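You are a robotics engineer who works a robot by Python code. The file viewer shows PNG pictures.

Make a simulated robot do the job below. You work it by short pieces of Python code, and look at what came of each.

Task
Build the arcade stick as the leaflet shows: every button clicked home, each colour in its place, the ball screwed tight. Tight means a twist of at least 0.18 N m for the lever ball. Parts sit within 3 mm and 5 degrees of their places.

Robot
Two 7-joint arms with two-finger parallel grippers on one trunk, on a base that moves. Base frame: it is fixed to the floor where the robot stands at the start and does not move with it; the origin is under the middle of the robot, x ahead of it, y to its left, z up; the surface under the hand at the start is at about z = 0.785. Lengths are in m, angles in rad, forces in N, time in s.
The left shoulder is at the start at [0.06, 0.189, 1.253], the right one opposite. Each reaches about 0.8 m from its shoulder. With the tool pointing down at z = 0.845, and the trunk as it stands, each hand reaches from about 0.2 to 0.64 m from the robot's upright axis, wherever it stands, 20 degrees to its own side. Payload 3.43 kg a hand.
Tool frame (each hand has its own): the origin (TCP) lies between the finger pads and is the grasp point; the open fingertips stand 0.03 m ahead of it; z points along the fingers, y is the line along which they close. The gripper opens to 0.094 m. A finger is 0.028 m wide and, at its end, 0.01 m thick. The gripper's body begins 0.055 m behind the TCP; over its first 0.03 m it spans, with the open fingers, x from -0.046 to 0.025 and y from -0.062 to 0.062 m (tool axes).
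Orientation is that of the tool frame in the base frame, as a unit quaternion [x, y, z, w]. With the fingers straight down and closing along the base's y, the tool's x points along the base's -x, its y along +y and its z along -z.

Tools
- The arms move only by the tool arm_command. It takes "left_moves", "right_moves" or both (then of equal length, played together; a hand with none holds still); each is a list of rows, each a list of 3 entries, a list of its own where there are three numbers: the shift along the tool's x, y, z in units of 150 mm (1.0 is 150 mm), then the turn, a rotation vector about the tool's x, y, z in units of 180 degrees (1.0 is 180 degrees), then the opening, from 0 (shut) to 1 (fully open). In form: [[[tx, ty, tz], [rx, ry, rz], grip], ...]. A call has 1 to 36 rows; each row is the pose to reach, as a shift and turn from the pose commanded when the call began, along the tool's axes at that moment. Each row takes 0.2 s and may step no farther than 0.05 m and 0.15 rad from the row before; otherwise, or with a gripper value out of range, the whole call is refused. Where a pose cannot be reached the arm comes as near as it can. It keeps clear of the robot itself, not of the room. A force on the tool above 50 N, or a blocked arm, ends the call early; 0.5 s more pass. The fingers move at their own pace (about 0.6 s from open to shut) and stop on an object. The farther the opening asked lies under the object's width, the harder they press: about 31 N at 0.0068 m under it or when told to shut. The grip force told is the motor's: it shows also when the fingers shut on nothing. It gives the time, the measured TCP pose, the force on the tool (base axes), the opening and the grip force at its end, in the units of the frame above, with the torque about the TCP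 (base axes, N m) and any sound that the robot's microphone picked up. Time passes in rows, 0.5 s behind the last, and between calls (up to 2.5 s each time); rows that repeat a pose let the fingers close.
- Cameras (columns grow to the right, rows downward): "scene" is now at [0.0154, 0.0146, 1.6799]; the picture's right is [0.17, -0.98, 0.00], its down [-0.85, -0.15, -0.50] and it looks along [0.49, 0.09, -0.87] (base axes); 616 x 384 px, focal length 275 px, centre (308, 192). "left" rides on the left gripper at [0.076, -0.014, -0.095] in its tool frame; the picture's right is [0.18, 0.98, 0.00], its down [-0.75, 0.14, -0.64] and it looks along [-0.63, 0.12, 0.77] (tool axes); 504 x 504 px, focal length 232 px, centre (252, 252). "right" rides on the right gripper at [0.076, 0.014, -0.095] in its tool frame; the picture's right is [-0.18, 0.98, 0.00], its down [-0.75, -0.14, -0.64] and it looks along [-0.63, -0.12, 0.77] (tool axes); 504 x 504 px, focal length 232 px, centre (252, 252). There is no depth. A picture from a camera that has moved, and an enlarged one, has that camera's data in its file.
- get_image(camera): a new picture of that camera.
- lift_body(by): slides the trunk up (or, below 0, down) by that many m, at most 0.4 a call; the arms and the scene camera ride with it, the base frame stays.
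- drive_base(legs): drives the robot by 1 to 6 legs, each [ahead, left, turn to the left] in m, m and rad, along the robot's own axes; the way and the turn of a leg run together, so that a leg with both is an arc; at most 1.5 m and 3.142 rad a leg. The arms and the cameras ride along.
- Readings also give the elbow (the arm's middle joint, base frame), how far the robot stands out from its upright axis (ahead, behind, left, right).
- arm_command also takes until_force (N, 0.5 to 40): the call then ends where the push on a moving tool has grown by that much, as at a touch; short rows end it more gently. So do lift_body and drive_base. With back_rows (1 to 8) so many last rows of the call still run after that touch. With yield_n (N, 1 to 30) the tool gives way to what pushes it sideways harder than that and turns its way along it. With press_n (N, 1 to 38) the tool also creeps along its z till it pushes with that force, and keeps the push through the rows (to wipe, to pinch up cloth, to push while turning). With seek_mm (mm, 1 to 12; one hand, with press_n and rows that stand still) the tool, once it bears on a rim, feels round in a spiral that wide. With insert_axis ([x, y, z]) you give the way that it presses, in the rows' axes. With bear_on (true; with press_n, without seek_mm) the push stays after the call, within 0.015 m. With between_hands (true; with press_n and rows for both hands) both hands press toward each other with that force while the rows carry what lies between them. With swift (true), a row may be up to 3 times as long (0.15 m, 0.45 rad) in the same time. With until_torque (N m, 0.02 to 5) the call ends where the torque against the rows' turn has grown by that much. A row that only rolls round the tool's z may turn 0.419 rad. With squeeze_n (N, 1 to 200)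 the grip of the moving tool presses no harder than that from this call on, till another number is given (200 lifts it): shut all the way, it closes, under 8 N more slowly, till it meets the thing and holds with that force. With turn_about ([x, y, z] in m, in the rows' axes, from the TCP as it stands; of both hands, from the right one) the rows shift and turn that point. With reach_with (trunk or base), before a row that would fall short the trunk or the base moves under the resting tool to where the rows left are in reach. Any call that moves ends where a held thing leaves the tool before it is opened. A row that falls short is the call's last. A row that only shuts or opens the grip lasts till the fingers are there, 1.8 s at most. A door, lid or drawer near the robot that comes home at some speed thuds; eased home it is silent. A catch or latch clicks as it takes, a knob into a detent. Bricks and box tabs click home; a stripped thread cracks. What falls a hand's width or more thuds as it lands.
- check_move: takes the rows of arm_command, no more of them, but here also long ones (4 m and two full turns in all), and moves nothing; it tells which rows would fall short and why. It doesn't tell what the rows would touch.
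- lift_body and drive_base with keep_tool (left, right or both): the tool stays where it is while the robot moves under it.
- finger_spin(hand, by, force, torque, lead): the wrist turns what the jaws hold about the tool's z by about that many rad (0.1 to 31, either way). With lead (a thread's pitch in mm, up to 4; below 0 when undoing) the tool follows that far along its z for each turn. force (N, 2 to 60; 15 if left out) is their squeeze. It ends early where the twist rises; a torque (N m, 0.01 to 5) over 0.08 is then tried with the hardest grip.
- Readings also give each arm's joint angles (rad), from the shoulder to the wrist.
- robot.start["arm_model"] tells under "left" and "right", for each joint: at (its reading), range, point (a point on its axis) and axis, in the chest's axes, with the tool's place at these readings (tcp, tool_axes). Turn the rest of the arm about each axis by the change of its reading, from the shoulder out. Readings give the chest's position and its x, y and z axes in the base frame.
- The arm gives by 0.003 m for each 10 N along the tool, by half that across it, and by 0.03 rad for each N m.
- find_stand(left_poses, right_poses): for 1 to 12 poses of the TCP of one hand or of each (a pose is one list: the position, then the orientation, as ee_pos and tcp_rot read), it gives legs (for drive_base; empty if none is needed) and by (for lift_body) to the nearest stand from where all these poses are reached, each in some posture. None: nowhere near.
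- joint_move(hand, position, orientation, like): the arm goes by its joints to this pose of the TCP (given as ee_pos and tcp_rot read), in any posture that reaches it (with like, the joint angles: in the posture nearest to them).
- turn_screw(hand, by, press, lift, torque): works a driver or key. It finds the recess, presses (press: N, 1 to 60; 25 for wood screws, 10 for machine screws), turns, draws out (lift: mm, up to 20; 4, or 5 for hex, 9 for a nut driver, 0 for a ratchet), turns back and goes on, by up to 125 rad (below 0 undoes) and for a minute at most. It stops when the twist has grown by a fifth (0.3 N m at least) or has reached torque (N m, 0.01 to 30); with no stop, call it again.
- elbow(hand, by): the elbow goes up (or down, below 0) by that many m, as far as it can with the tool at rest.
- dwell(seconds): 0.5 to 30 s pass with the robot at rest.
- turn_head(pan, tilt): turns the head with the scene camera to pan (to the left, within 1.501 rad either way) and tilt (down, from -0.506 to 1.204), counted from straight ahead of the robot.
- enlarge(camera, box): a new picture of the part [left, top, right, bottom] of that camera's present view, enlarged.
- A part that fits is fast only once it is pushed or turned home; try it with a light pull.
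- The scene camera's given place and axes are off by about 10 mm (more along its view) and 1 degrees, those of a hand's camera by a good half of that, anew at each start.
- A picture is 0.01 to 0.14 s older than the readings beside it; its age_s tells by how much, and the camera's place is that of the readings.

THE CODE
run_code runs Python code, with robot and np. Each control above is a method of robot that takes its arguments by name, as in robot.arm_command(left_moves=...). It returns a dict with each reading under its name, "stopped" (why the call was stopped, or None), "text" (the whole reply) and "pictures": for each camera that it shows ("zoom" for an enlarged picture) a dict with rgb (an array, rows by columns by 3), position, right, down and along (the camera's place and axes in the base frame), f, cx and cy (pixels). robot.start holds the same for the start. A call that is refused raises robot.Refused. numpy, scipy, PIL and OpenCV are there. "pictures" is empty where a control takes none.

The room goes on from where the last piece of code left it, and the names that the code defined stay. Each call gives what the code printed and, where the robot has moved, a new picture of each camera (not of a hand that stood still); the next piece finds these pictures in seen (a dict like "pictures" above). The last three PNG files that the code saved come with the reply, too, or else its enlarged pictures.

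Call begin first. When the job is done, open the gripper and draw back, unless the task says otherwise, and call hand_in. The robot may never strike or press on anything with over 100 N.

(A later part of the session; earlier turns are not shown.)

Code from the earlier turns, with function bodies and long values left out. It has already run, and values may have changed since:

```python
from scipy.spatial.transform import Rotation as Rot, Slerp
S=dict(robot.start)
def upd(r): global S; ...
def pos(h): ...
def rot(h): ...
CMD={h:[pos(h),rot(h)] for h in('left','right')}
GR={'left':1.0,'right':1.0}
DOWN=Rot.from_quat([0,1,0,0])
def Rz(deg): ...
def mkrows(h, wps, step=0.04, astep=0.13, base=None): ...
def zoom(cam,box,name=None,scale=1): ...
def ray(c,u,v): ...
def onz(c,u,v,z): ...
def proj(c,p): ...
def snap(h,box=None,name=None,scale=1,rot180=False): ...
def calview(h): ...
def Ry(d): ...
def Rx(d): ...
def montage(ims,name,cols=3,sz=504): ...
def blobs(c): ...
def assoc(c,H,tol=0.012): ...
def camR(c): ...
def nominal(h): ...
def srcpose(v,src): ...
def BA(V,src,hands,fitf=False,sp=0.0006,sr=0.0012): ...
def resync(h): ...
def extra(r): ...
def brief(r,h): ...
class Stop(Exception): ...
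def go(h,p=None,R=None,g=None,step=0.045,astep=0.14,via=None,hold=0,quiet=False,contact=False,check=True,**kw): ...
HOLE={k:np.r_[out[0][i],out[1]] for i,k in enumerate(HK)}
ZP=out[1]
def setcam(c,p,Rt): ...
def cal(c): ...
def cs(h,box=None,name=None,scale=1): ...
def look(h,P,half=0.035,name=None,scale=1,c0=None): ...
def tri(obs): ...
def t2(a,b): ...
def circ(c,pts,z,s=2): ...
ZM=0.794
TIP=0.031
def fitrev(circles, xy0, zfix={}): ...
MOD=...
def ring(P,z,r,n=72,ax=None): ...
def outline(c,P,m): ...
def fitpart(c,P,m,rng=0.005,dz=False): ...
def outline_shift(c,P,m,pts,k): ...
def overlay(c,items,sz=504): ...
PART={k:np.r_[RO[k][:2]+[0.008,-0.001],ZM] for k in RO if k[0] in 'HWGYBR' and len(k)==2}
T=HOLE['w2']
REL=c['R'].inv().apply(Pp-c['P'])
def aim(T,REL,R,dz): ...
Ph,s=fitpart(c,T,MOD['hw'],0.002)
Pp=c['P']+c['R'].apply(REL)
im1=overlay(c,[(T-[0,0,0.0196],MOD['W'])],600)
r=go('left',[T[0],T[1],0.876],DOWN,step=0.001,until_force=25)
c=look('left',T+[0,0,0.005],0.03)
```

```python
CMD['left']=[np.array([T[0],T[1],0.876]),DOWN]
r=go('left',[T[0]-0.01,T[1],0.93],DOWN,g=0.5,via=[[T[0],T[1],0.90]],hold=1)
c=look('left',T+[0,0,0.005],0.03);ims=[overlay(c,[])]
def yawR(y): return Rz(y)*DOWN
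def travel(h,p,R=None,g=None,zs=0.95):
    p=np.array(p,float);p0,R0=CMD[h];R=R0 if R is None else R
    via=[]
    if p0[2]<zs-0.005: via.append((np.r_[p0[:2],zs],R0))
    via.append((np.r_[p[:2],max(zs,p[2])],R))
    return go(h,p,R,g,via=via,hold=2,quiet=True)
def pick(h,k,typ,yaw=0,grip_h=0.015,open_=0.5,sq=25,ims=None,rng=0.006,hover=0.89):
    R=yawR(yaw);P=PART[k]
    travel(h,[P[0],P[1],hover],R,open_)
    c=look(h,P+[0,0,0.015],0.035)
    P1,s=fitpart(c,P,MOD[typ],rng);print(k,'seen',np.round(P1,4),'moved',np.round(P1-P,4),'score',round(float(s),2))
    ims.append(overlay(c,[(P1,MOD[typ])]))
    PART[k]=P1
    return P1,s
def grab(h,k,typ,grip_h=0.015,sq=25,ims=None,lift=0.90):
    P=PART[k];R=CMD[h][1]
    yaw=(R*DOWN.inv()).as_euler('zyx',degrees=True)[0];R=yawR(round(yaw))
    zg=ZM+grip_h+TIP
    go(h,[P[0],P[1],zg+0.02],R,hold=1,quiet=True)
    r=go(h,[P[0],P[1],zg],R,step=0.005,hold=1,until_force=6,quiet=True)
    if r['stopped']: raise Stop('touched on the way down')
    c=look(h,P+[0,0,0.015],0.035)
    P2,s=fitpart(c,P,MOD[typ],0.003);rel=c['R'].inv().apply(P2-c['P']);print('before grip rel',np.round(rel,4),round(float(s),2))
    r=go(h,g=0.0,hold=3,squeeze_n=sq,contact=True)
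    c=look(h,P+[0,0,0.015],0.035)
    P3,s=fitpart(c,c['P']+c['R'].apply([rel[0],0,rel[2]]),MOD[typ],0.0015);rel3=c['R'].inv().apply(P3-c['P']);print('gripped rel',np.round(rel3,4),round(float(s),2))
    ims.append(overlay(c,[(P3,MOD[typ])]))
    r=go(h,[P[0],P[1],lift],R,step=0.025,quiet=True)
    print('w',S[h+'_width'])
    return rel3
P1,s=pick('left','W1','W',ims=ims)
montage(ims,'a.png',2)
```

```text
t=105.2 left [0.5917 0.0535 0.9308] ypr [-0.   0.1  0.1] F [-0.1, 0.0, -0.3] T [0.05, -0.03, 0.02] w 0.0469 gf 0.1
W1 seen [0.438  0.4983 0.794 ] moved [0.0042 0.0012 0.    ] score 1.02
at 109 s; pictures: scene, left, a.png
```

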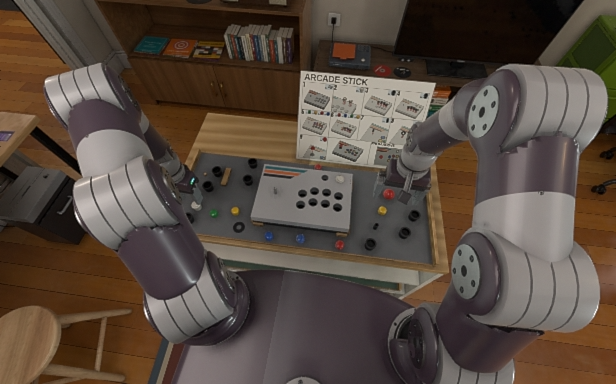

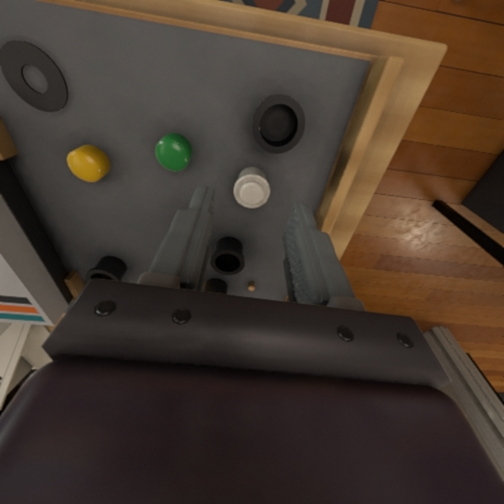

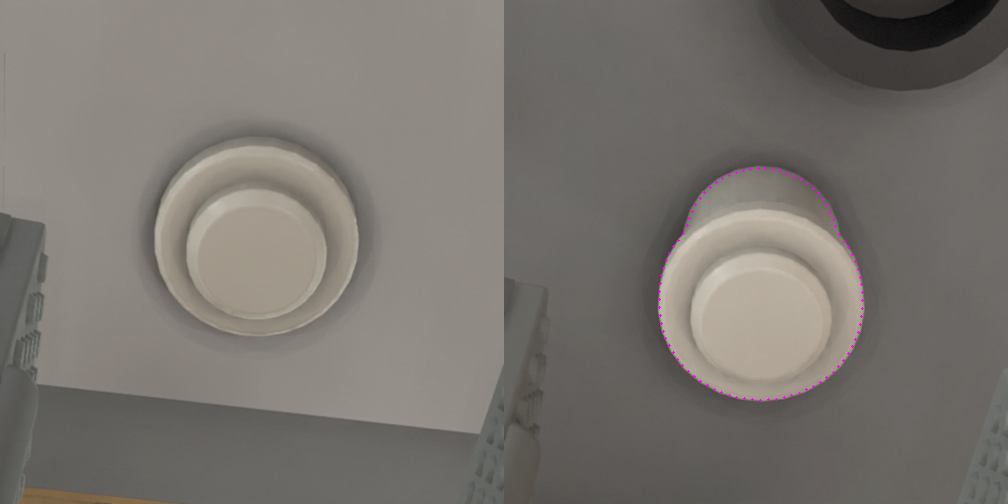

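```python
def insert(h,T,REL,typ,hmod,yaw=0,depth=0.013,ims=None,zs=0.96,fmax=5,hz=0.0):
    # T: centre of the mouth; hmod model placed at T-[0,0,hz]
    R=yawR(yaw);Tm=T-np.array([0,0,hz])
    travel(h,aim(T,REL,R,0.03),R,zs=zs)
    c=look(h,T+[0,0,0.015],0.045)
    Ph,s=fitpart(c,Tm,MOD[hmod],0.002)
    Pp,s2=fitpart(c,c['P']+c['R'].apply(REL),MOD[typ],0.0015)
    rel=c['R'].inv().apply(Pp-c['P']);print('hover: hole dev',np.round(Ph-Tm,4),round(float(s),2),'rel',np.round(rel,4),round(float(s2),2))
    ims.append(overlay(c,[(Ph,MOD[hmod]),(Pp,MOD[typ])]))
    REL=(REL+rel)/2
    go(h,aim(T,REL,R,0.004),R,step=0.01,hold=2,quiet=True)
    for i in range(3):
        c=cs(h);e=(T-(c['P']+c['R'].apply(REL)))[:2]
        print(' err',np.round(e,4))
        if np.linalg.norm(e)<0.0007: break
        go(h,aim(T,REL,R,0.004),R,hold=1,quiet=True)
    r=go(h,aim(T,REL,R,-depth),R,step=0.002,until_force=fmax,contact=True)
    c=look(h,T+[0,0,0.01],0.035);d=c['P']+c['R'].apply(REL)-T;print('part vs mouth',np.round(d,4))
    ims.append(overlay(c,[]))
    return d,REL
def release(h,g,T,up=0.03):
    go(h,g=g,hold=1,contact=True,quiet=True)
    p=CMD[h][0];go(h,[p[0],p[1],p[2]+up],step=0.015,quiet=True)
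def push(h,T,z0,z1,g=0.0,F=25,yaw=0,ims=None):
    # z0: tip height above the panel to start at, z1: commanded tip height to end at
    R=yawR(yaw)
    go(h,[T[0],T[1],max(CMD[h][0][2],ZP+TIP+z0)],R,g=g,hold=2,quiet=True)
    go(h,[T[0],T[1],ZP+TIP+z0],R,hold=1,quiet=True)
    r=go(h,[T[0],T[1],ZP+TIP+z1],R,step=0.001,until_force=F,contact=True)
    c=cs(h);print('tip above panel',round(c['P'][2]-TIP-ZP,4))
    return r
def leave(h,T,ims,g=0.5,z=0.93):
    p=CMD[h][0]
    go(h,[p[0],p[1],z],step=0.02,quiet=True,hold=0)
    go(h,g=g,quiet=True,hold=1)
    ims.append(overlay(look(h,T+[0,0,0.005],0.03),[]))
ims=[]
REL=grab('left','W1','W',ims=ims)
T=HOLE['w1']
d,REL=insert('left',T,REL,'W','hw',ims=ims)
montage(ims,'a.png',3)
```

```text
before grip rel [0.0019 0.0003 0.044 ] 0.94
t=113.0 left [0.4377 0.4984 0.8382] ypr [-0.1  0.1 -0.2] F [-0.1, 0.1, -0.1] T [-0.03, 0.02, -0.01] w 0.0266 gf 24.4
gripped rel [ 0.0019 -0.0005  0.044 ] 0.77
w 0.0266
hover: hole dev [-0.0006  0.0006  0.    ] 0.91 rel [ 0.0021 -0.0007  0.044 ] 0.74
 err [0.0015 0.0006]
 err [-0.0004 -0.    ]
t=122.3 left [0.6013 0.1037 0.8768] ypr [ 0.  -0.1  0.1] F [0.7, 0.4, 1.2] T [-0.01, -0.02, -0.02] w 0.0266 gf 24.1
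  >> stopped in row 9 (left hand): the force on the tool changed by as much as was asked; the commanded pose now lies on the row's line, as far along as the tool got
part vs mouth [-0.0001  0.     -0.0123]
at 122 s; pictures: scene, left, a.png
```

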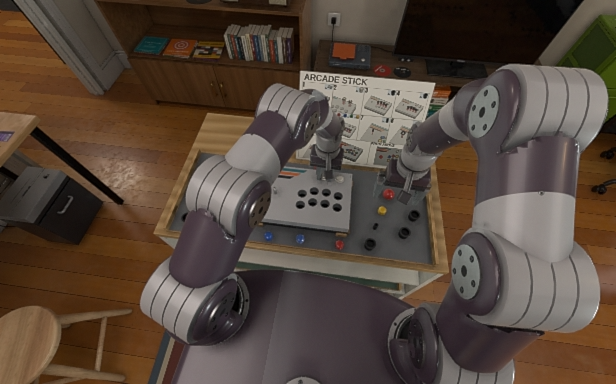

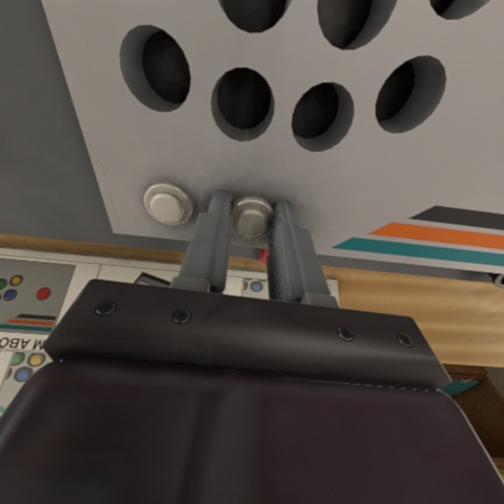

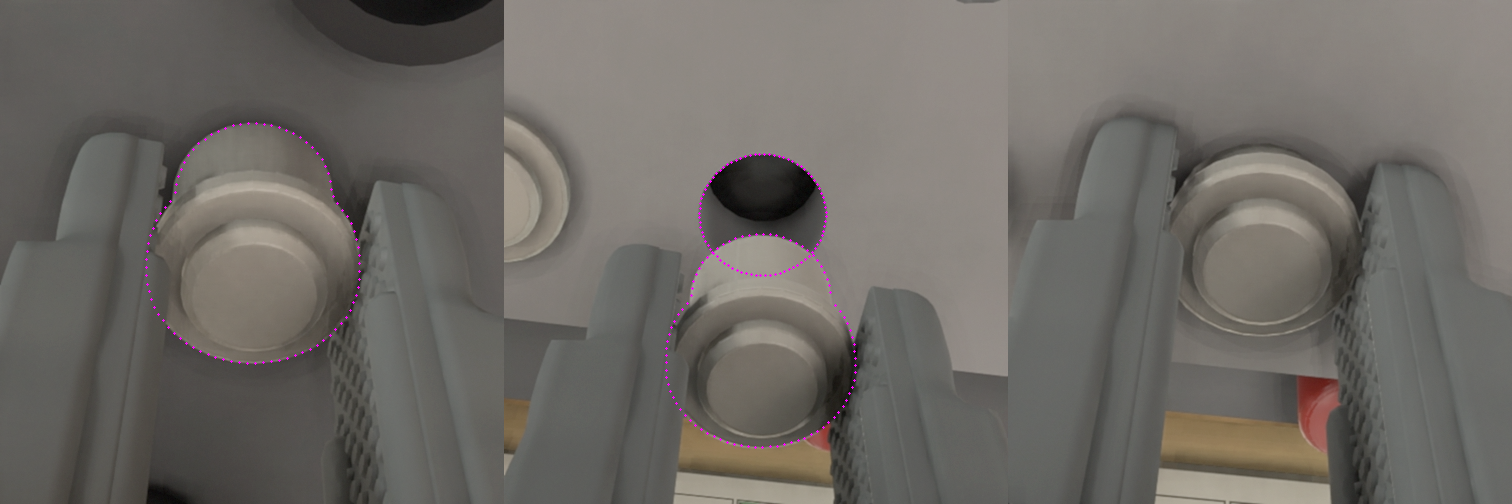

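```python
ims=[]
release('left',0.42,T)
r=push('left',T,0.019,-0.002)
leave('left',T,ims)
P1,s=pick('left','H2','H',open_=0.55,ims=ims)
montage(ims,'a.png',2)
```

```text
t=129.9 left [0.5984 0.1042 0.8854] ypr [-0.1  0.1  0.1] F [1.5, 0.2, 0.9] T [-0.01, -0.11, -0.02] w 0.0 gf 0.1
  >> heard: snap | stopped in row 20 (left hand): the force on the tool changed by as much as was asked; the commanded pose now lies on the row's line, as far along as the tool got
tip above panel 0.0087
H2 seen [0.5134 0.4885 0.794 ] moved [0.0005 0.0007 0.    ] score 0.89
at 135 s; pictures: scene, left, a.png
```

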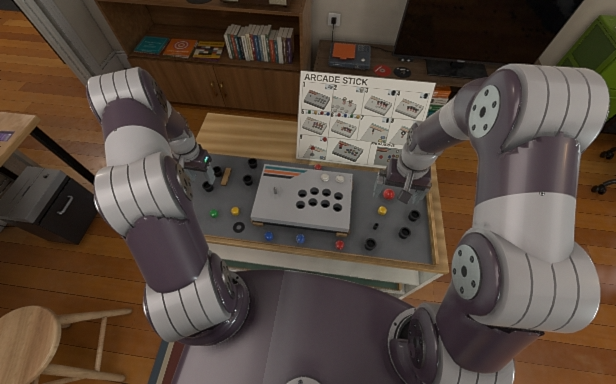

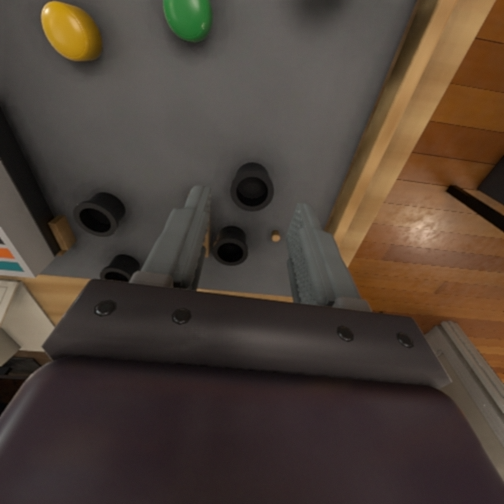

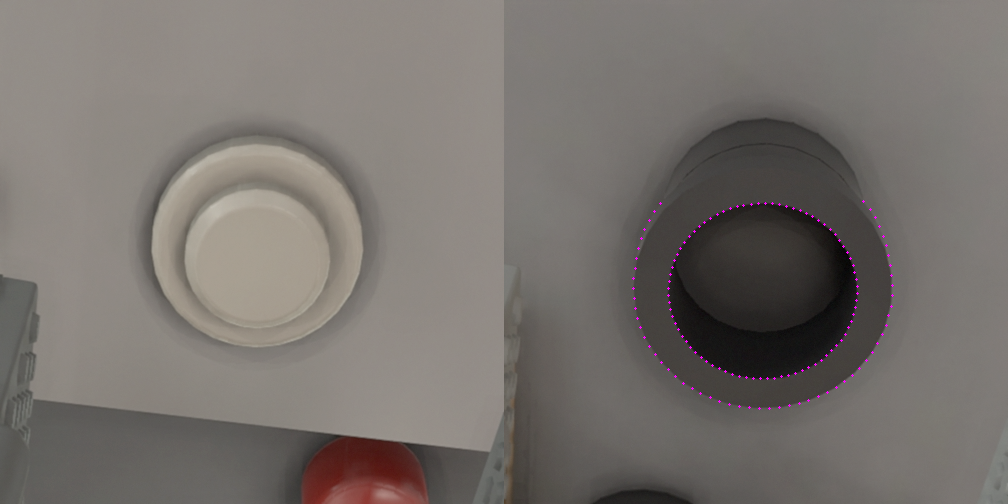

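```python
ims=[]
REL=grab('left','H2','H',grip_h=0.0175,ims=ims)
T=HOLE['b1']
d,REL=insert('left',T,REL,'H','hb',depth=0.012,ims=ims)
montage(ims,'a.png',3)
```

```text
before grip rel [0.001  0.0007 0.0484] 0.83
t=139.0 left [0.5152 0.4872 0.8424] ypr [ 0.2  0.1 -0.3] F [1.9, 0.4, 2.6] T [0.03, -0.03, 0.0] w 0.0329 gf 24.3
gripped rel [ 0.0004 -0.0002  0.0484] 0.78
w 0.0329
hover: hole dev [0.0006 0.0013 0.    ] 0.99 rel [ 0.0005 -0.0004  0.0484] 0.9
 err [-0.0006  0.0011]
 err [ 0.0004 -0.0015]
 err [ 0.0003 -0.0012]
t=148.5 left [0.5248 0.1648 0.8809] ypr [ 0.5 -0.1 -0.3] F [-0.2, 0.0, 0.1] T [-0.04, -0.05, 0.01] w 0.0329 gf 24.1
part vs mouth [ 0.      0.0001 -0.0125]
at 149 s; pictures: scene, left, a.png
```

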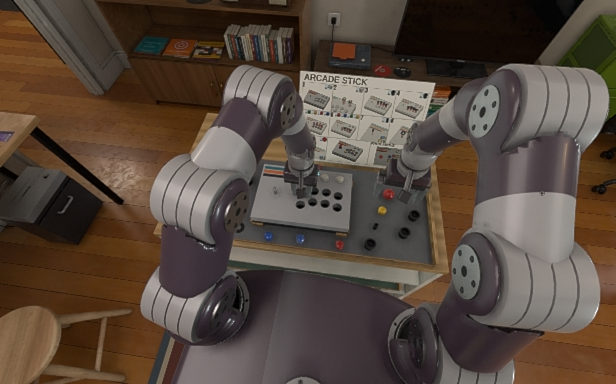

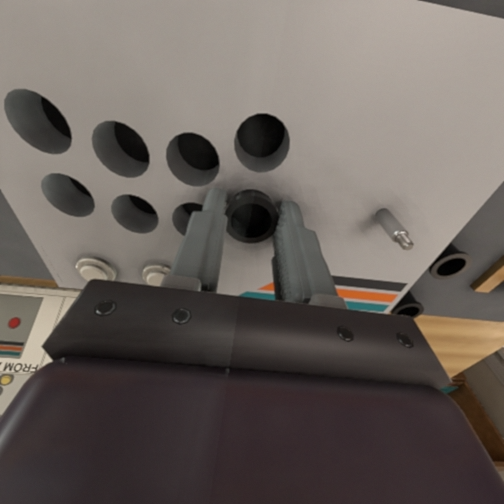

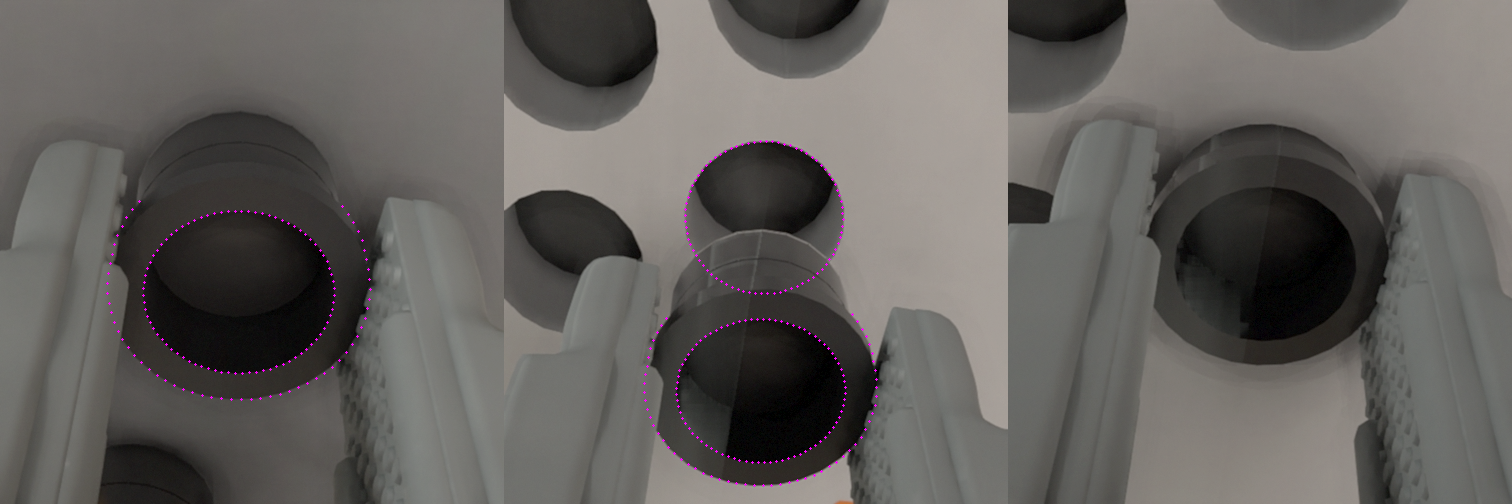

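```python
ims=[]
release('left',0.47,T,up=0.02)
ims.append(overlay(look('left',T+[0,0,0.005],0.03),[]))
r=push('left',T,0.017,-0.007,g=0.2)
ims.append(overlay(look('left',T+[0,0,0.005],0.03),[]))
leave('left',T,ims)
montage(ims,'a.png',3)
```

```text
t=156.4 left [0.5259 0.165  0.8803] ypr [-0.  -0.1 -0.1] F [1.4, 0.2, 0.9] T [-0.03, 0.01, -0.03] w 0.0198 gf 0.0
  >> heard: snap | stopped in row 22 (left hand): the force on the tool changed by as much as was asked; the commanded pose now lies on the row's line, as far along as the tool got
tip above panel 0.0039
at 158 s; pictures: scene, left, a.png
```

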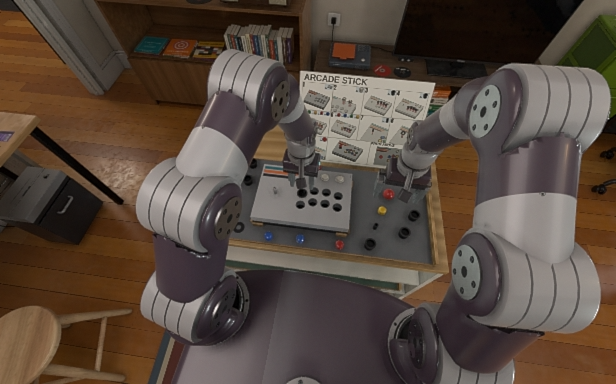

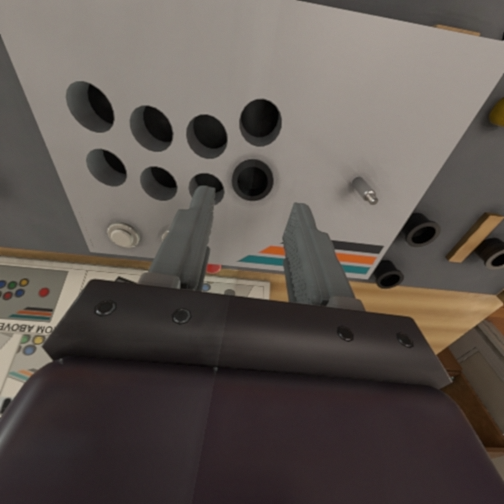

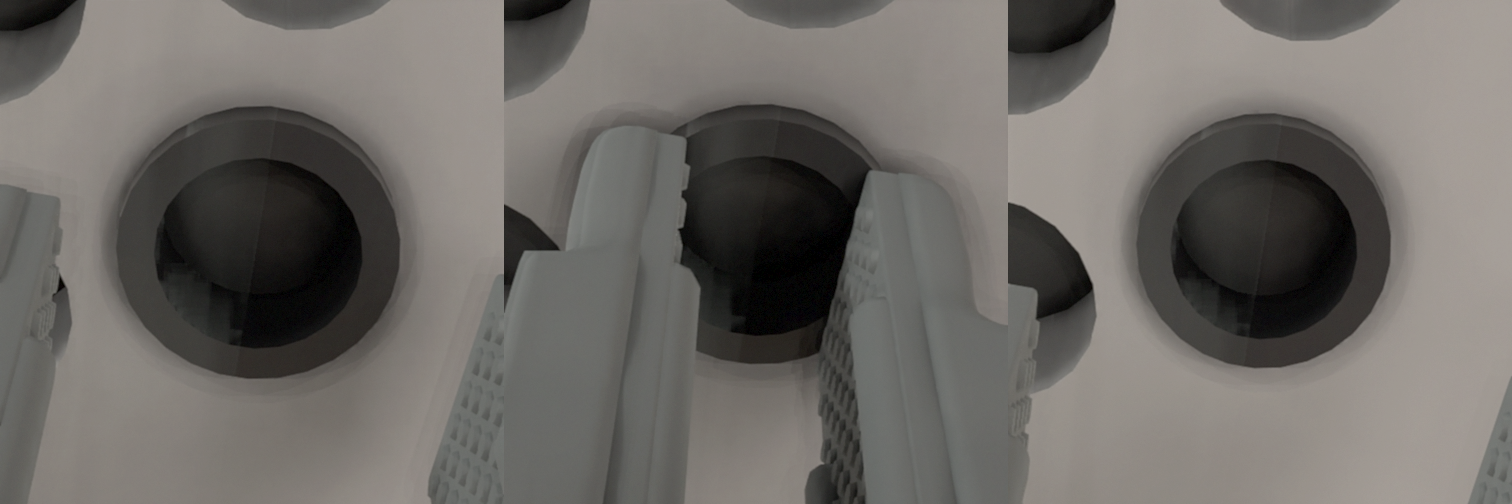

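```python
def do_housing(h,k,hole,yaw_in=0,ims=None):
    REL=grab(h,k,'H',grip_h=0.0175,ims=ims)
    if not 0.031<S[h+'_width']<0.035: raise Stop('bad grip')
    T=HOLE[hole]
    d,REL=insert(h,T,REL,'H','hb',yaw=yaw_in,depth=0.011,ims=ims)
    if d[2]>-0.007: raise Stop('not in')
    release(h,0.45,T,up=0.02)
    r=push(h,T,0.017,-0.007,g=0.2,yaw=yaw_in)
    leave(h,T,ims)
    if 'snap' not in r['text']: raise Stop('no snap')
ims=[]
P1,s=pick('left','H4','H',yaw=-90,open_=0.55,ims=ims,rng=0.008)
montage(ims,'a.png',1)
```

```text
H4 seen [0.5639 0.3628 0.794 ] moved [0.0022 0.     0.    ] score 0.82
at 163 s; pictures: scene, left, a.png
```

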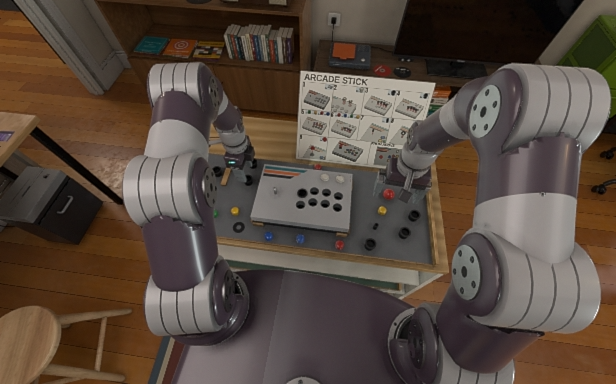

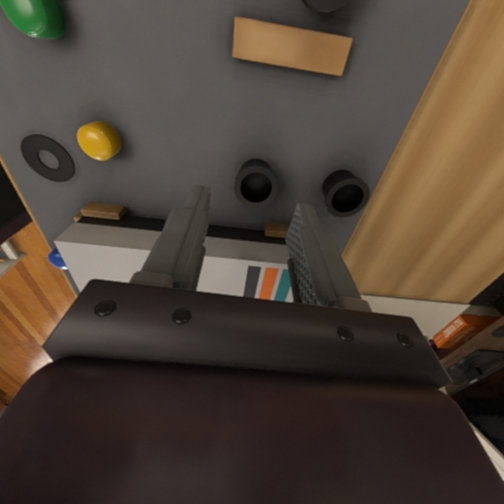

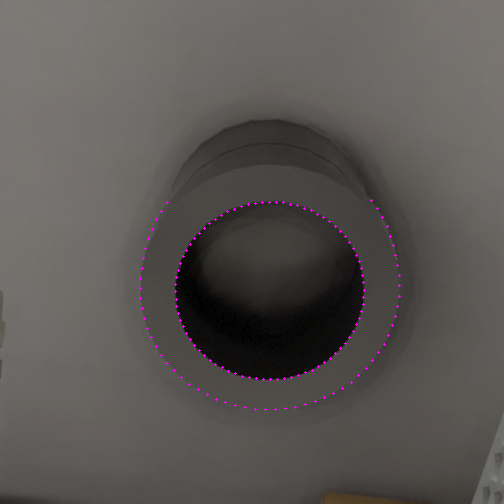

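```python
ims=[]
try:
    do_housing('left','H4','b2',ims=ims)
    P1,s=pick('left','H5','H',yaw=-60,open_=0.55,ims=ims,rng=0.008)
finally: montage(ims,'a.png',3)
```

```text
before grip rel [ 0.0012 -0.0031  0.0492] 0.93
t=166.3 left [0.5674 0.3628 0.8441] ypr [-90.2   0.1   0.2] F [0.2, 0.2, -0.5] T [-0.04, -0.02, 0.03] w 0.0329 gf 23.9
gripped rel [ 0.0005 -0.0003  0.0492] 0.89
w 0.0329
hover: hole dev [0.0008 0.0006 0.    ] 0.88 rel [ 0.0006 -0.0004  0.0492] 0.92
 err [0.0017 0.0011]
 err [-0.0017 -0.    ]
 err [-0.0018 -0.    ]
t=175.8 left [0.5428 0.1293 0.8827] ypr [ 0.1 -0.1  0.1] F [-0.4, 0.0, -0.6] T [0.04, 0.0, 0.04] w 0.0329 gf 24.1
part vs mouth [ 0.0008  0.0006 -0.0117]
t=183.9 left [0.5422 0.1278 0.8814] ypr [ 0.   0.  -0.1] F [1.7, 0.8, 0.6] T [0.0, -0.02, -0.01] w 0.0188 gf 0.5
  >> heard: snap | stopped in row 23 (left hand): the force on the tool changed by as much as was asked; the commanded pose now lies on the row's line, as far along as the tool got
tip above panel 0.0045
H5 seen [0.6366 0.3679 0.794 ] moved [0.0032 0.0017 0.    ] score 0.91
at 189 s; pictures: scene, left, a.png
```

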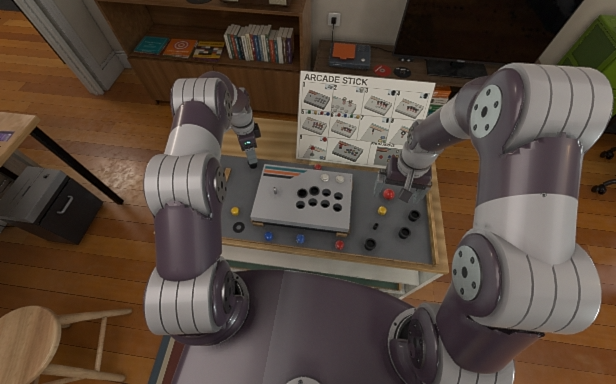

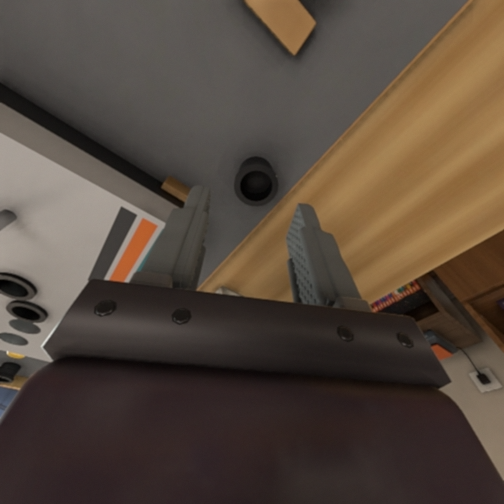

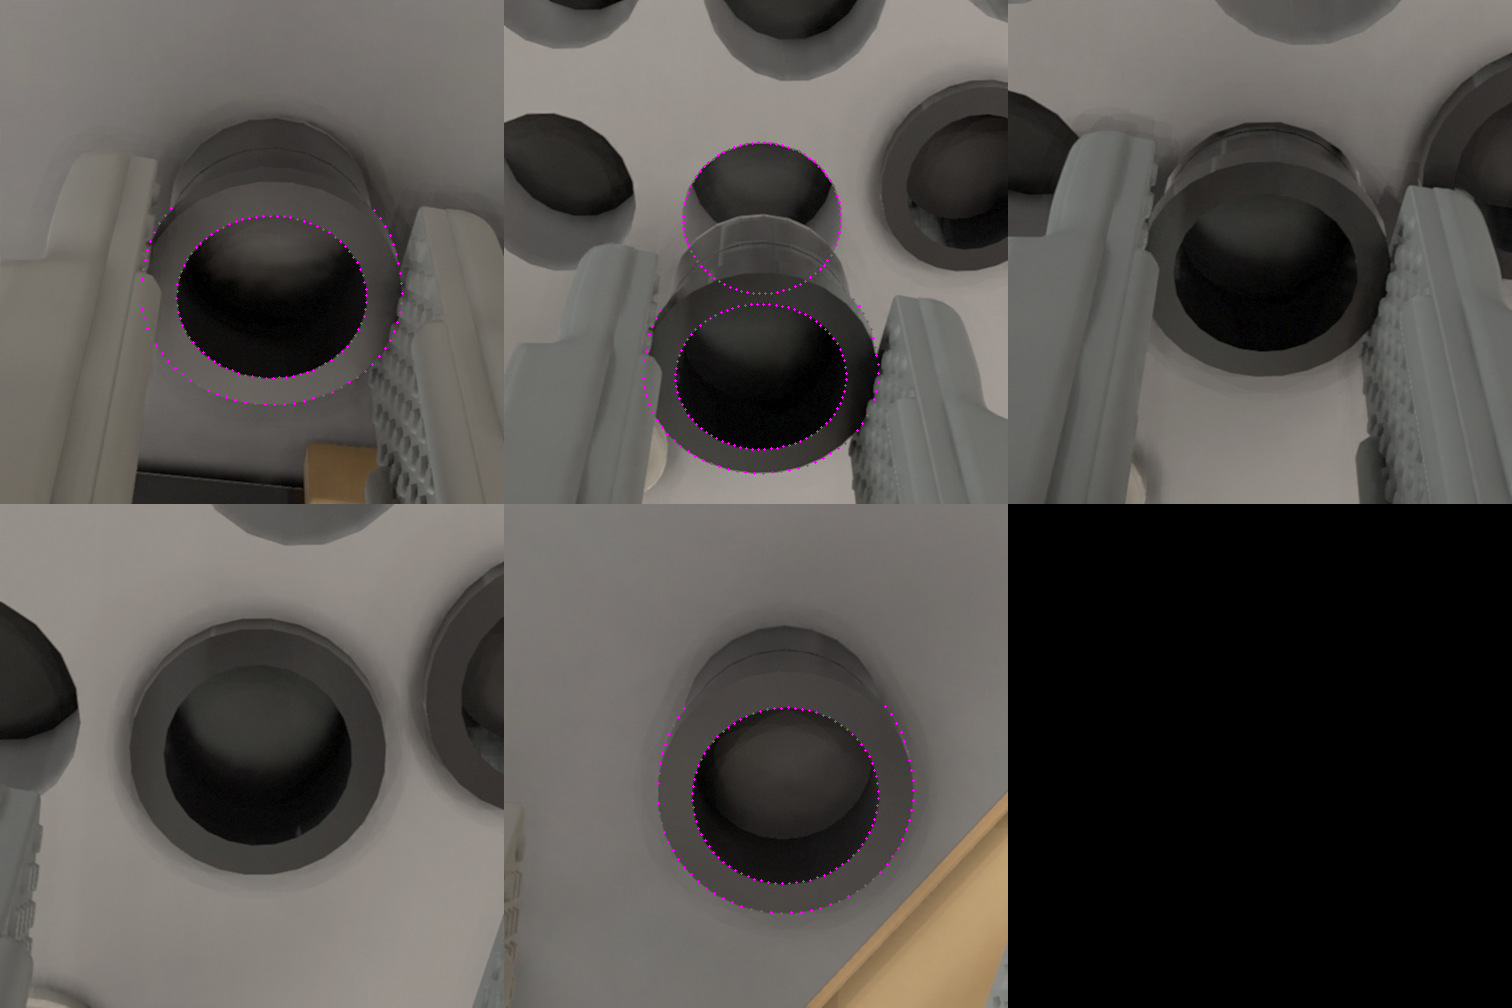

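```python
def go(h,p=None,R=None,g=None,step=0.045,astep=0.14,via=None,hold=0,quiet=False,contact=False,check=True,**kw):
    p=CMD[h][0].copy() if p is None else np.array(p,float)
    R=CMD[h][1] if R is None else R
    g=GR[h] if g is None else g
    wps=[(v,R,g) if not isinstance(v,tuple) else (v[0],v[1],g) for v in (via or [])]+[(p,R,g)]
    rows=mkrows(h,wps,step,astep)
    rows+=[rows[-1]]*hold
    assert len(rows)<=36,len(rows)
    if check and (np.linalg.norm(p-CMD[h][0])>0.008 or (R*CMD[h][1].inv()).magnitude()>0.05):
        t=robot.check_move(**{h+'_moves':rows})['text']
        if 'every row is in reach' not in t: raise Stop(t)
    r=upd(robot.arm_command(**{h+'_moves':rows},**kw))
    GR[h]=g
    if not quiet: brief(r,h)
    extra(r)
    e=pos(h)-p;er=(rot(h)*R.inv()).as_rotvec()
    if 'press_n' in kw or 'out of reach' in r['text'] or 'now the measured one' in r['text'] or 'until_torque' in kw:
        CMD[h]=[pos(h),rot(h)]
    elif r['stopped']:
        p0=CMD[h][0];u=p-p0
        if via is None and np.linalg.norm(u)>1e-4:
            u/=np.linalg.norm(u);CMD[h]=[p0+u*((pos(h)-p0)@u),R]
        else: CMD[h]=[pos(h),rot(h)]
    elif contact: CMD[h]=[p,R]
    else:
        k=np.where(np.abs(e)>0.0028,0.85,0.25 if hold>0 else 0.0);kr=np.where(np.abs(er)>0.01,0.9,0.3)
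        CMD[h]=[p+k*e,Rot.from_rotvec(kr*er)*R]
    if 'out of reach' in r['text'] or (r['stopped'] and not any(k in kw for k in('until_force','until_torque','seek_mm'))): raise Stop(r['text'])
    return r
def insert(h,T,REL,typ,hmod,yaw=0,depth=0.013,ims=None,zs=0.96,fmax=5,hz=0.0):
    R=yawR(yaw);Tm=T-np.array([0,0,hz])
    travel(h,aim(T,REL,R,0.035),R,zs=zs)
    c=look(h,T+[0,0,0.015],0.045)
    Ph,s=fitpart(c,Tm,MOD[hmod],0.002)
    Pp,s2=fitpart(c,c['P']+c['R'].apply(REL),MOD[typ],0.0015)
    rel=c['R'].inv().apply(Pp-c['P']);print('hover: hole dev',np.round(Ph-Tm,4),round(float(s),2),'rel',np.round(rel,4),round(float(s2),2))
    ims.append(overlay(c,[(Ph,MOD[hmod]),(Pp,MOD[typ])]))
    REL=(REL+rel)/2
    # estimates of (true part place - commanded part place)
    offs=[];w=[]
    def cmdpart(): return CMD[h][0]+R.apply(REL)
    offs.append(((c['P']+c['R'].apply(REL))-(Ph-Tm)*0.6-cmdpart())[:2]);w.append(1)
    for dz in(0.012,0.004):
        o=np.average(offs,0,w)
        go(h,aim(T,REL,R,dz)-np.r_[o,0],R,step=0.012,hold=1,quiet=True,contact=True)
        c=look(h,T+[0,0,0.008],0.035);Ph,s=fitpart(c,Tm,MOD[hmod],0.0015)
        offs.append(((c['P']+c['R'].apply(REL))-(Ph-Tm)*0.5-cmdpart())[:2]);w.append(1.5)
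    o=np.average(offs,0,w);print(' offs',np.round(offs,4).tolist())
    go(h,aim(T,REL,R,0.003)-np.r_[o,0],R,quiet=True,contact=True)
    r=go(h,aim(T,REL,R,-depth)-np.r_[o,0],R,step=0.002,until_force=fmax,contact=True)
    c=look(h,T+[0,0,0.01],0.035);d=c['P']+c['R'].apply(REL)-T;print('part vs mouth',np.round(d,4))
    CMD[h][0]=CMD[h][0]+np.r_[o,0]
    ims.append(overlay(c,[]))
    return d,REL
ims=[]
try:
    do_housing('left','H5','b3',ims=ims)
    P1,s=pick('left','H3','H',yaw=0,open_=0.52,ims=ims,rng=0.008)
finally: montage(ims,'a.png',3)
```

```text
before grip rel [-0.0005 -0.0017  0.0484] 0.84
t=192.3 left [0.6366 0.368  0.8408] ypr [-59.9   0.1   0.1] F [0.5, -0.3, 0.7] T [0.01, 0.02, -0.01] w 0.0323 gf 24.7
gripped rel [-0.002  -0.0002  0.0484] 0.79
w 0.0323
hover: hole dev [ 0.     -0.0001  0.    ] 0.9 rel [-0.002  -0.0003  0.0484] 0.92
 offs [[0.0017, -0.0001], [-0.0004, -0.0001], [-0.0001, 0.0]]
t=200.2 left [0.5396 0.0891 0.8835] ypr [-0.2 -0.3  0.1] F [2.8, -0.1, 1.6] T [0.03, -0.11, -0.04] w 0.0324 gf 23.7
part vs mouth [-0.001  -0.0001 -0.0102]
t=208.4 left [0.5441 0.0896 0.8816] ypr [ 0.2 -0.1  0.1] F [0.6, -0.5, 1.4] T [0.03, 0.11, 0.03] w 0.0183 gf 0.1
  >> heard: snap | stopped in row 23 (left hand): the force on the tool changed by as much as was asked; the commanded pose now lies on the row's line, as far along as the tool got
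tip above panel 0.0046
H3 seen [0.5769 0.4799 0.794 ] moved [0.0009 0.0014 0.    ] score 0.9
at 213 s; pictures: scene, left, a.png
```

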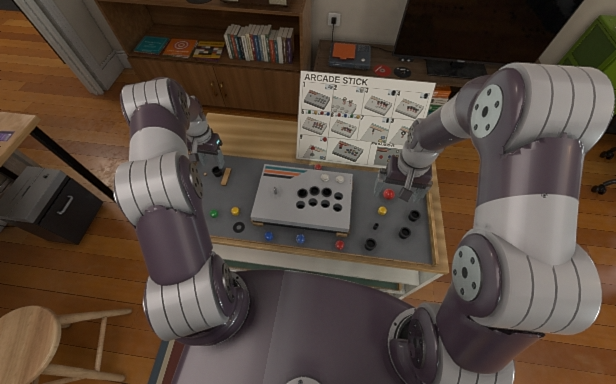

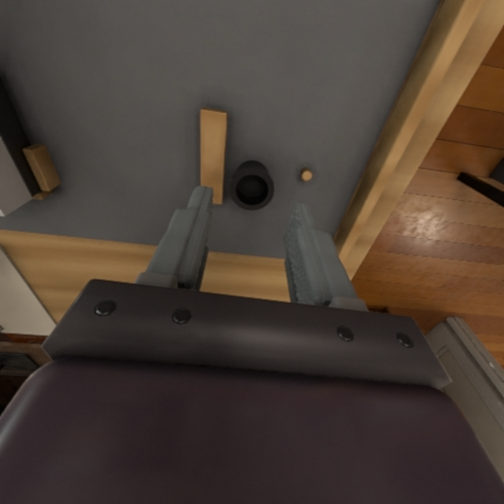

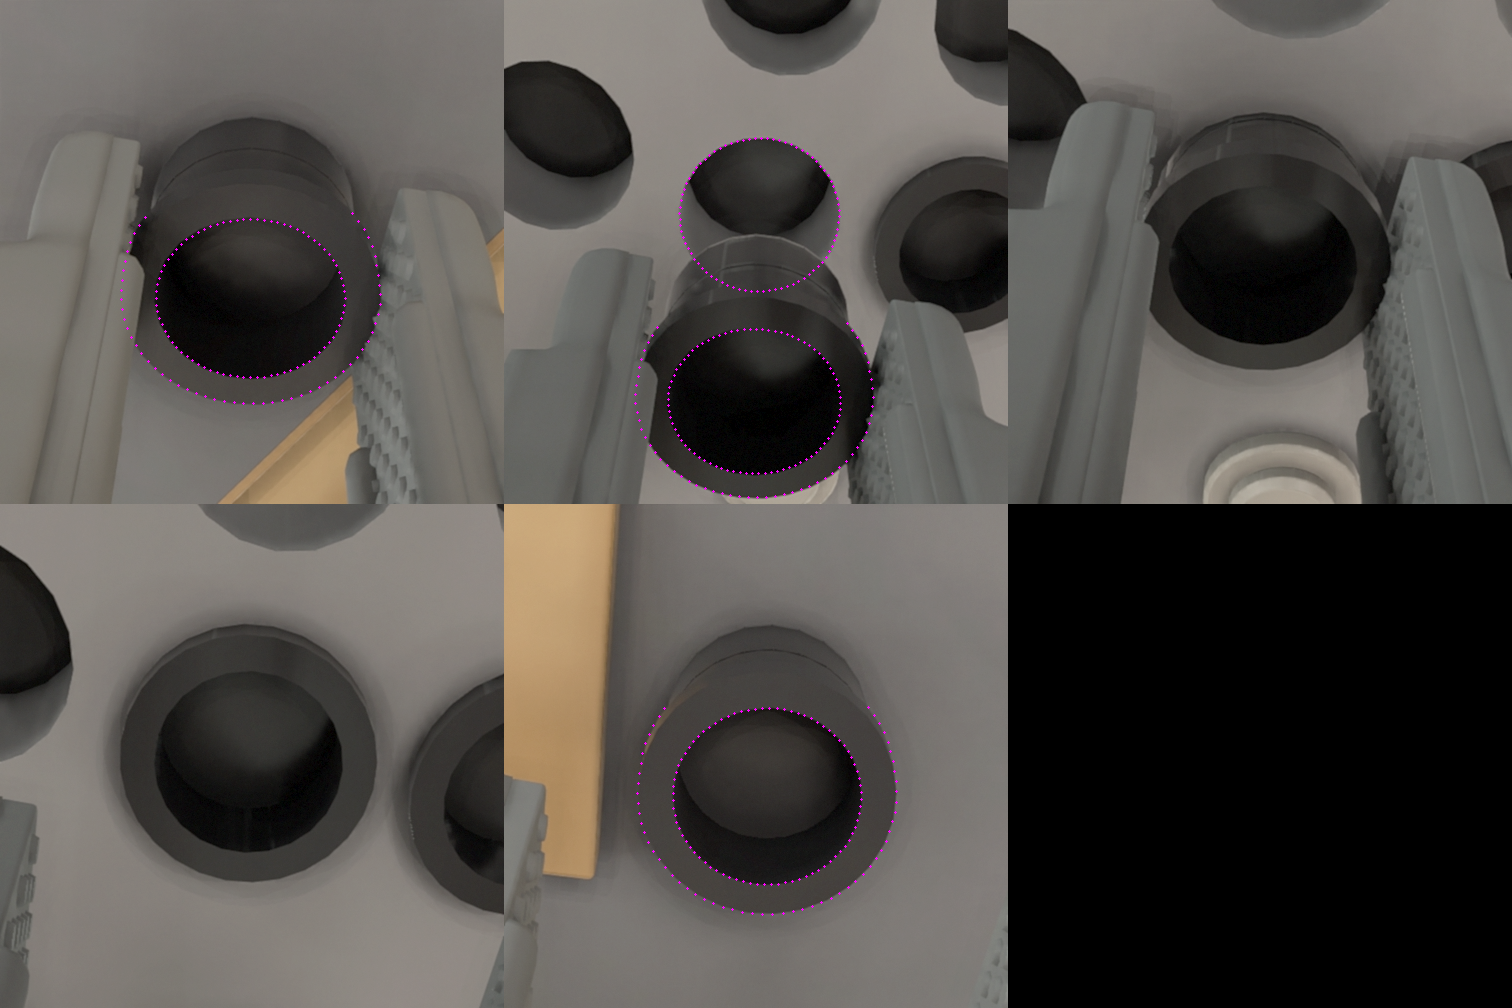

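```python
ims=[]
try:
    go('right',[0.46,-0.17,0.98],DOWN,hold=1)
    do_housing('left','H3','b4',ims=ims)
    P1,s=pick('left','H1','H',yaw=-45,open_=0.5,ims=ims,rng=0.008)
finally: montage(ims,'a.png',3)
```

```text
t=214.5 right [ 0.4619 -0.1707  0.9879] ypr [-0.1  0.2 -0.2] F [-0.4, 0.3, 0.2] T [0.01, 0.02, 0.03] w 0.0939 gf 0.0
before grip rel [ 0.0016 -0.0009  0.0489] 0.81
t=218.1 left [0.5781 0.4805 0.8438] ypr [-0.3  0.2 -0.1] F [-0.6, 0.0, 0.7] T [0.04, -0.01, 0.0] w 0.0328 gf 23.0
gripped rel [ 0.0015 -0.0004  0.0489] 0.77
w 0.0328
hover: hole dev [ 0.0011 -0.001   0.    ] 0.9 rel [ 0.0015 -0.0005  0.0489] 0.87
 offs [[0.0006, -0.0006], [0.0006, -0.0008], [-0.0001, 0.0]]
t=226.8 left [0.5393 0.0515 0.8827] ypr [-0.2  0.1 -0.1] F [-1.5, -2.4, 0.9] T [-0.16, 0.07, -0.02] w 0.0328 gf 22.6
part vs mouth [-0.0004  0.0007 -0.0116]
t=235.1 left [0.5366 0.0512 0.881 ] ypr [ 0.1 -0.1  0.1] F [-4.4, 2.8, 21.3] T [0.06, 0.13, -0.05] w 0.0185 gf 0.2
  >> heard: snap
tip above panel 0.0049
H1 seen [0.3871 0.5079 0.794 ] moved [-0.0004 -0.001   0.    ] score 0.88
at 241 s; pictures: scene, right, left, a.png
```

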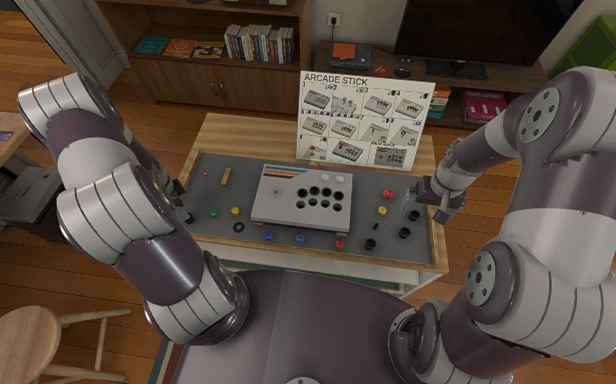

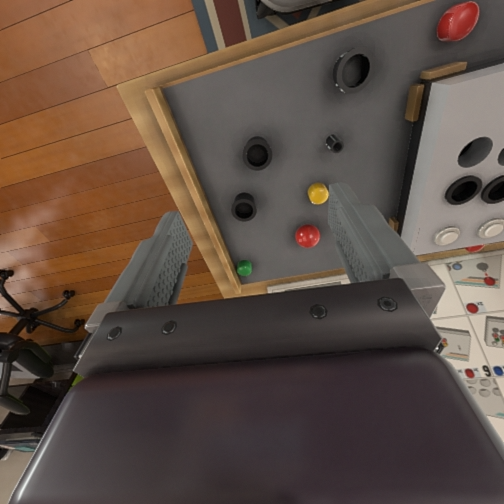

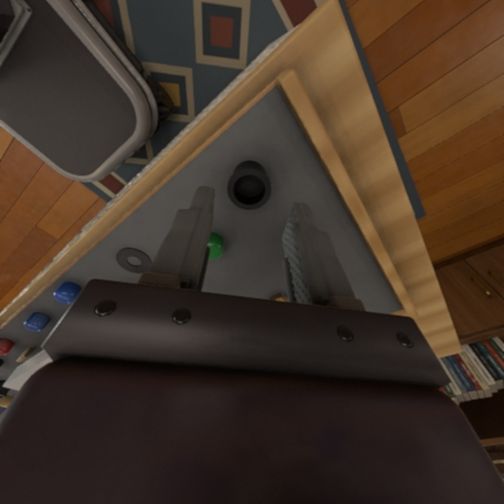

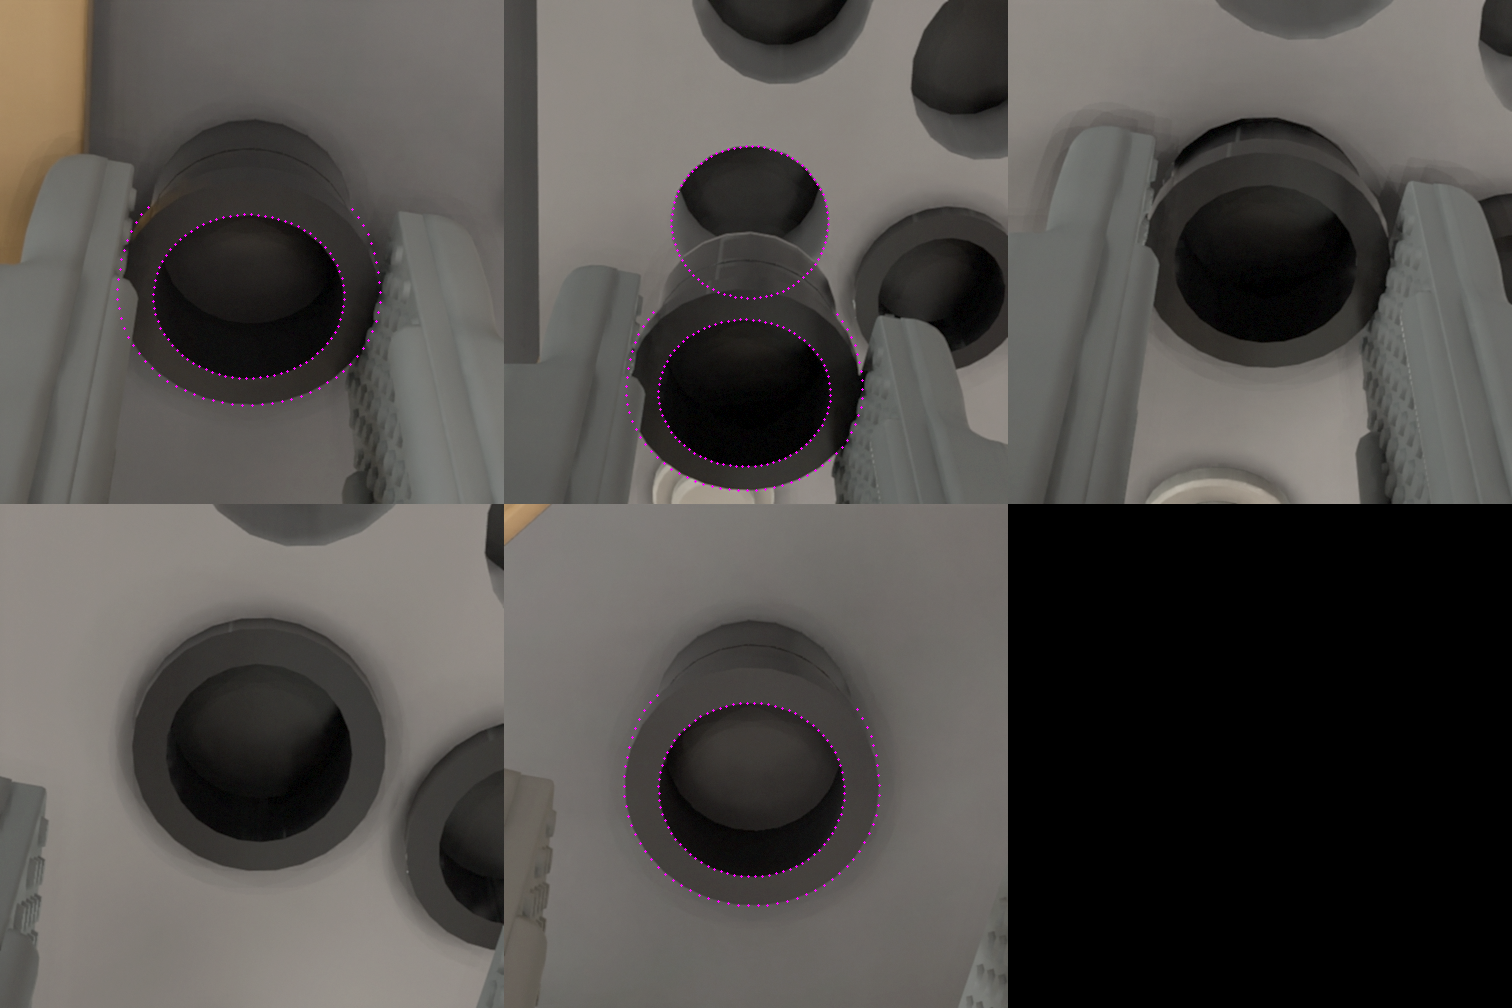

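```python
ims=[]
try:
    do_housing('left','H1','f1',ims=ims)
    travel('left',[0.44,0.42,0.97],DOWN)
    resync('right');go('right',[0.43,-0.12,0.96],DOWN,hold=2)
    P1,s=pick('right','H6','H',yaw=0,open_=0.52,ims=ims,rng=0.008)
finally: montage(ims,'a.png',3)
```

```text
before grip rel [-0.0009  0.0001  0.0491] 0.87
t=244.6 left [0.3876 0.5071 0.8433] ypr [-44.8   0.1   0. ] F [0.9, 1.7, 1.8] T [0.1, 0.0, 0.02] w 0.033 gf 23.7
gripped rel [-0.0011 -0.0004  0.0491] 0.81
w 0.033
hover: hole dev [-0.0004  0.0007  0.    ] 0.93 rel [-0.0012 -0.0005  0.0491] 0.86
 offs [[-0.0015, -0.0007], [-0.001, -0.0], [-0.0006, -0.0006]]
t=252.7 left [0.4846 0.1624 0.8822] ypr [-0.2  0.2  0.2] F [-1.4, 0.7, -0.1] T [0.0, 0.06, 0.01] w 0.033 gf 24.4
part vs mouth [ 0.0011  0.0003 -0.0126]
t=260.5 left [0.486  0.1628 0.8812] ypr [-0.1  0.  -0. ] F [-0.1, -0.1, 0.2] T [0.0, 0.06, 0.0] w 0.019 gf 0.1
  >> heard: snap | stopped in row 21 (left hand): the force on the tool changed by as much as was asked; the commanded pose now lies on the row's line, as far along as the tool got
tip above panel 0.0045
t=265.8 right [ 0.4281 -0.1187  0.9589] ypr [-0.2 -0.3 -0.2] F [-0.4, 0.8, -0.7] T [-0.01, 0.01, -0.02] w 0.0939 gf 0.1
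H6 seen [ 0.4091 -0.0666  0.794 ] moved [ 0.006  -0.0016  0.    ] score 0.93
at 267 s; pictures: scene, right, left, a.png
```

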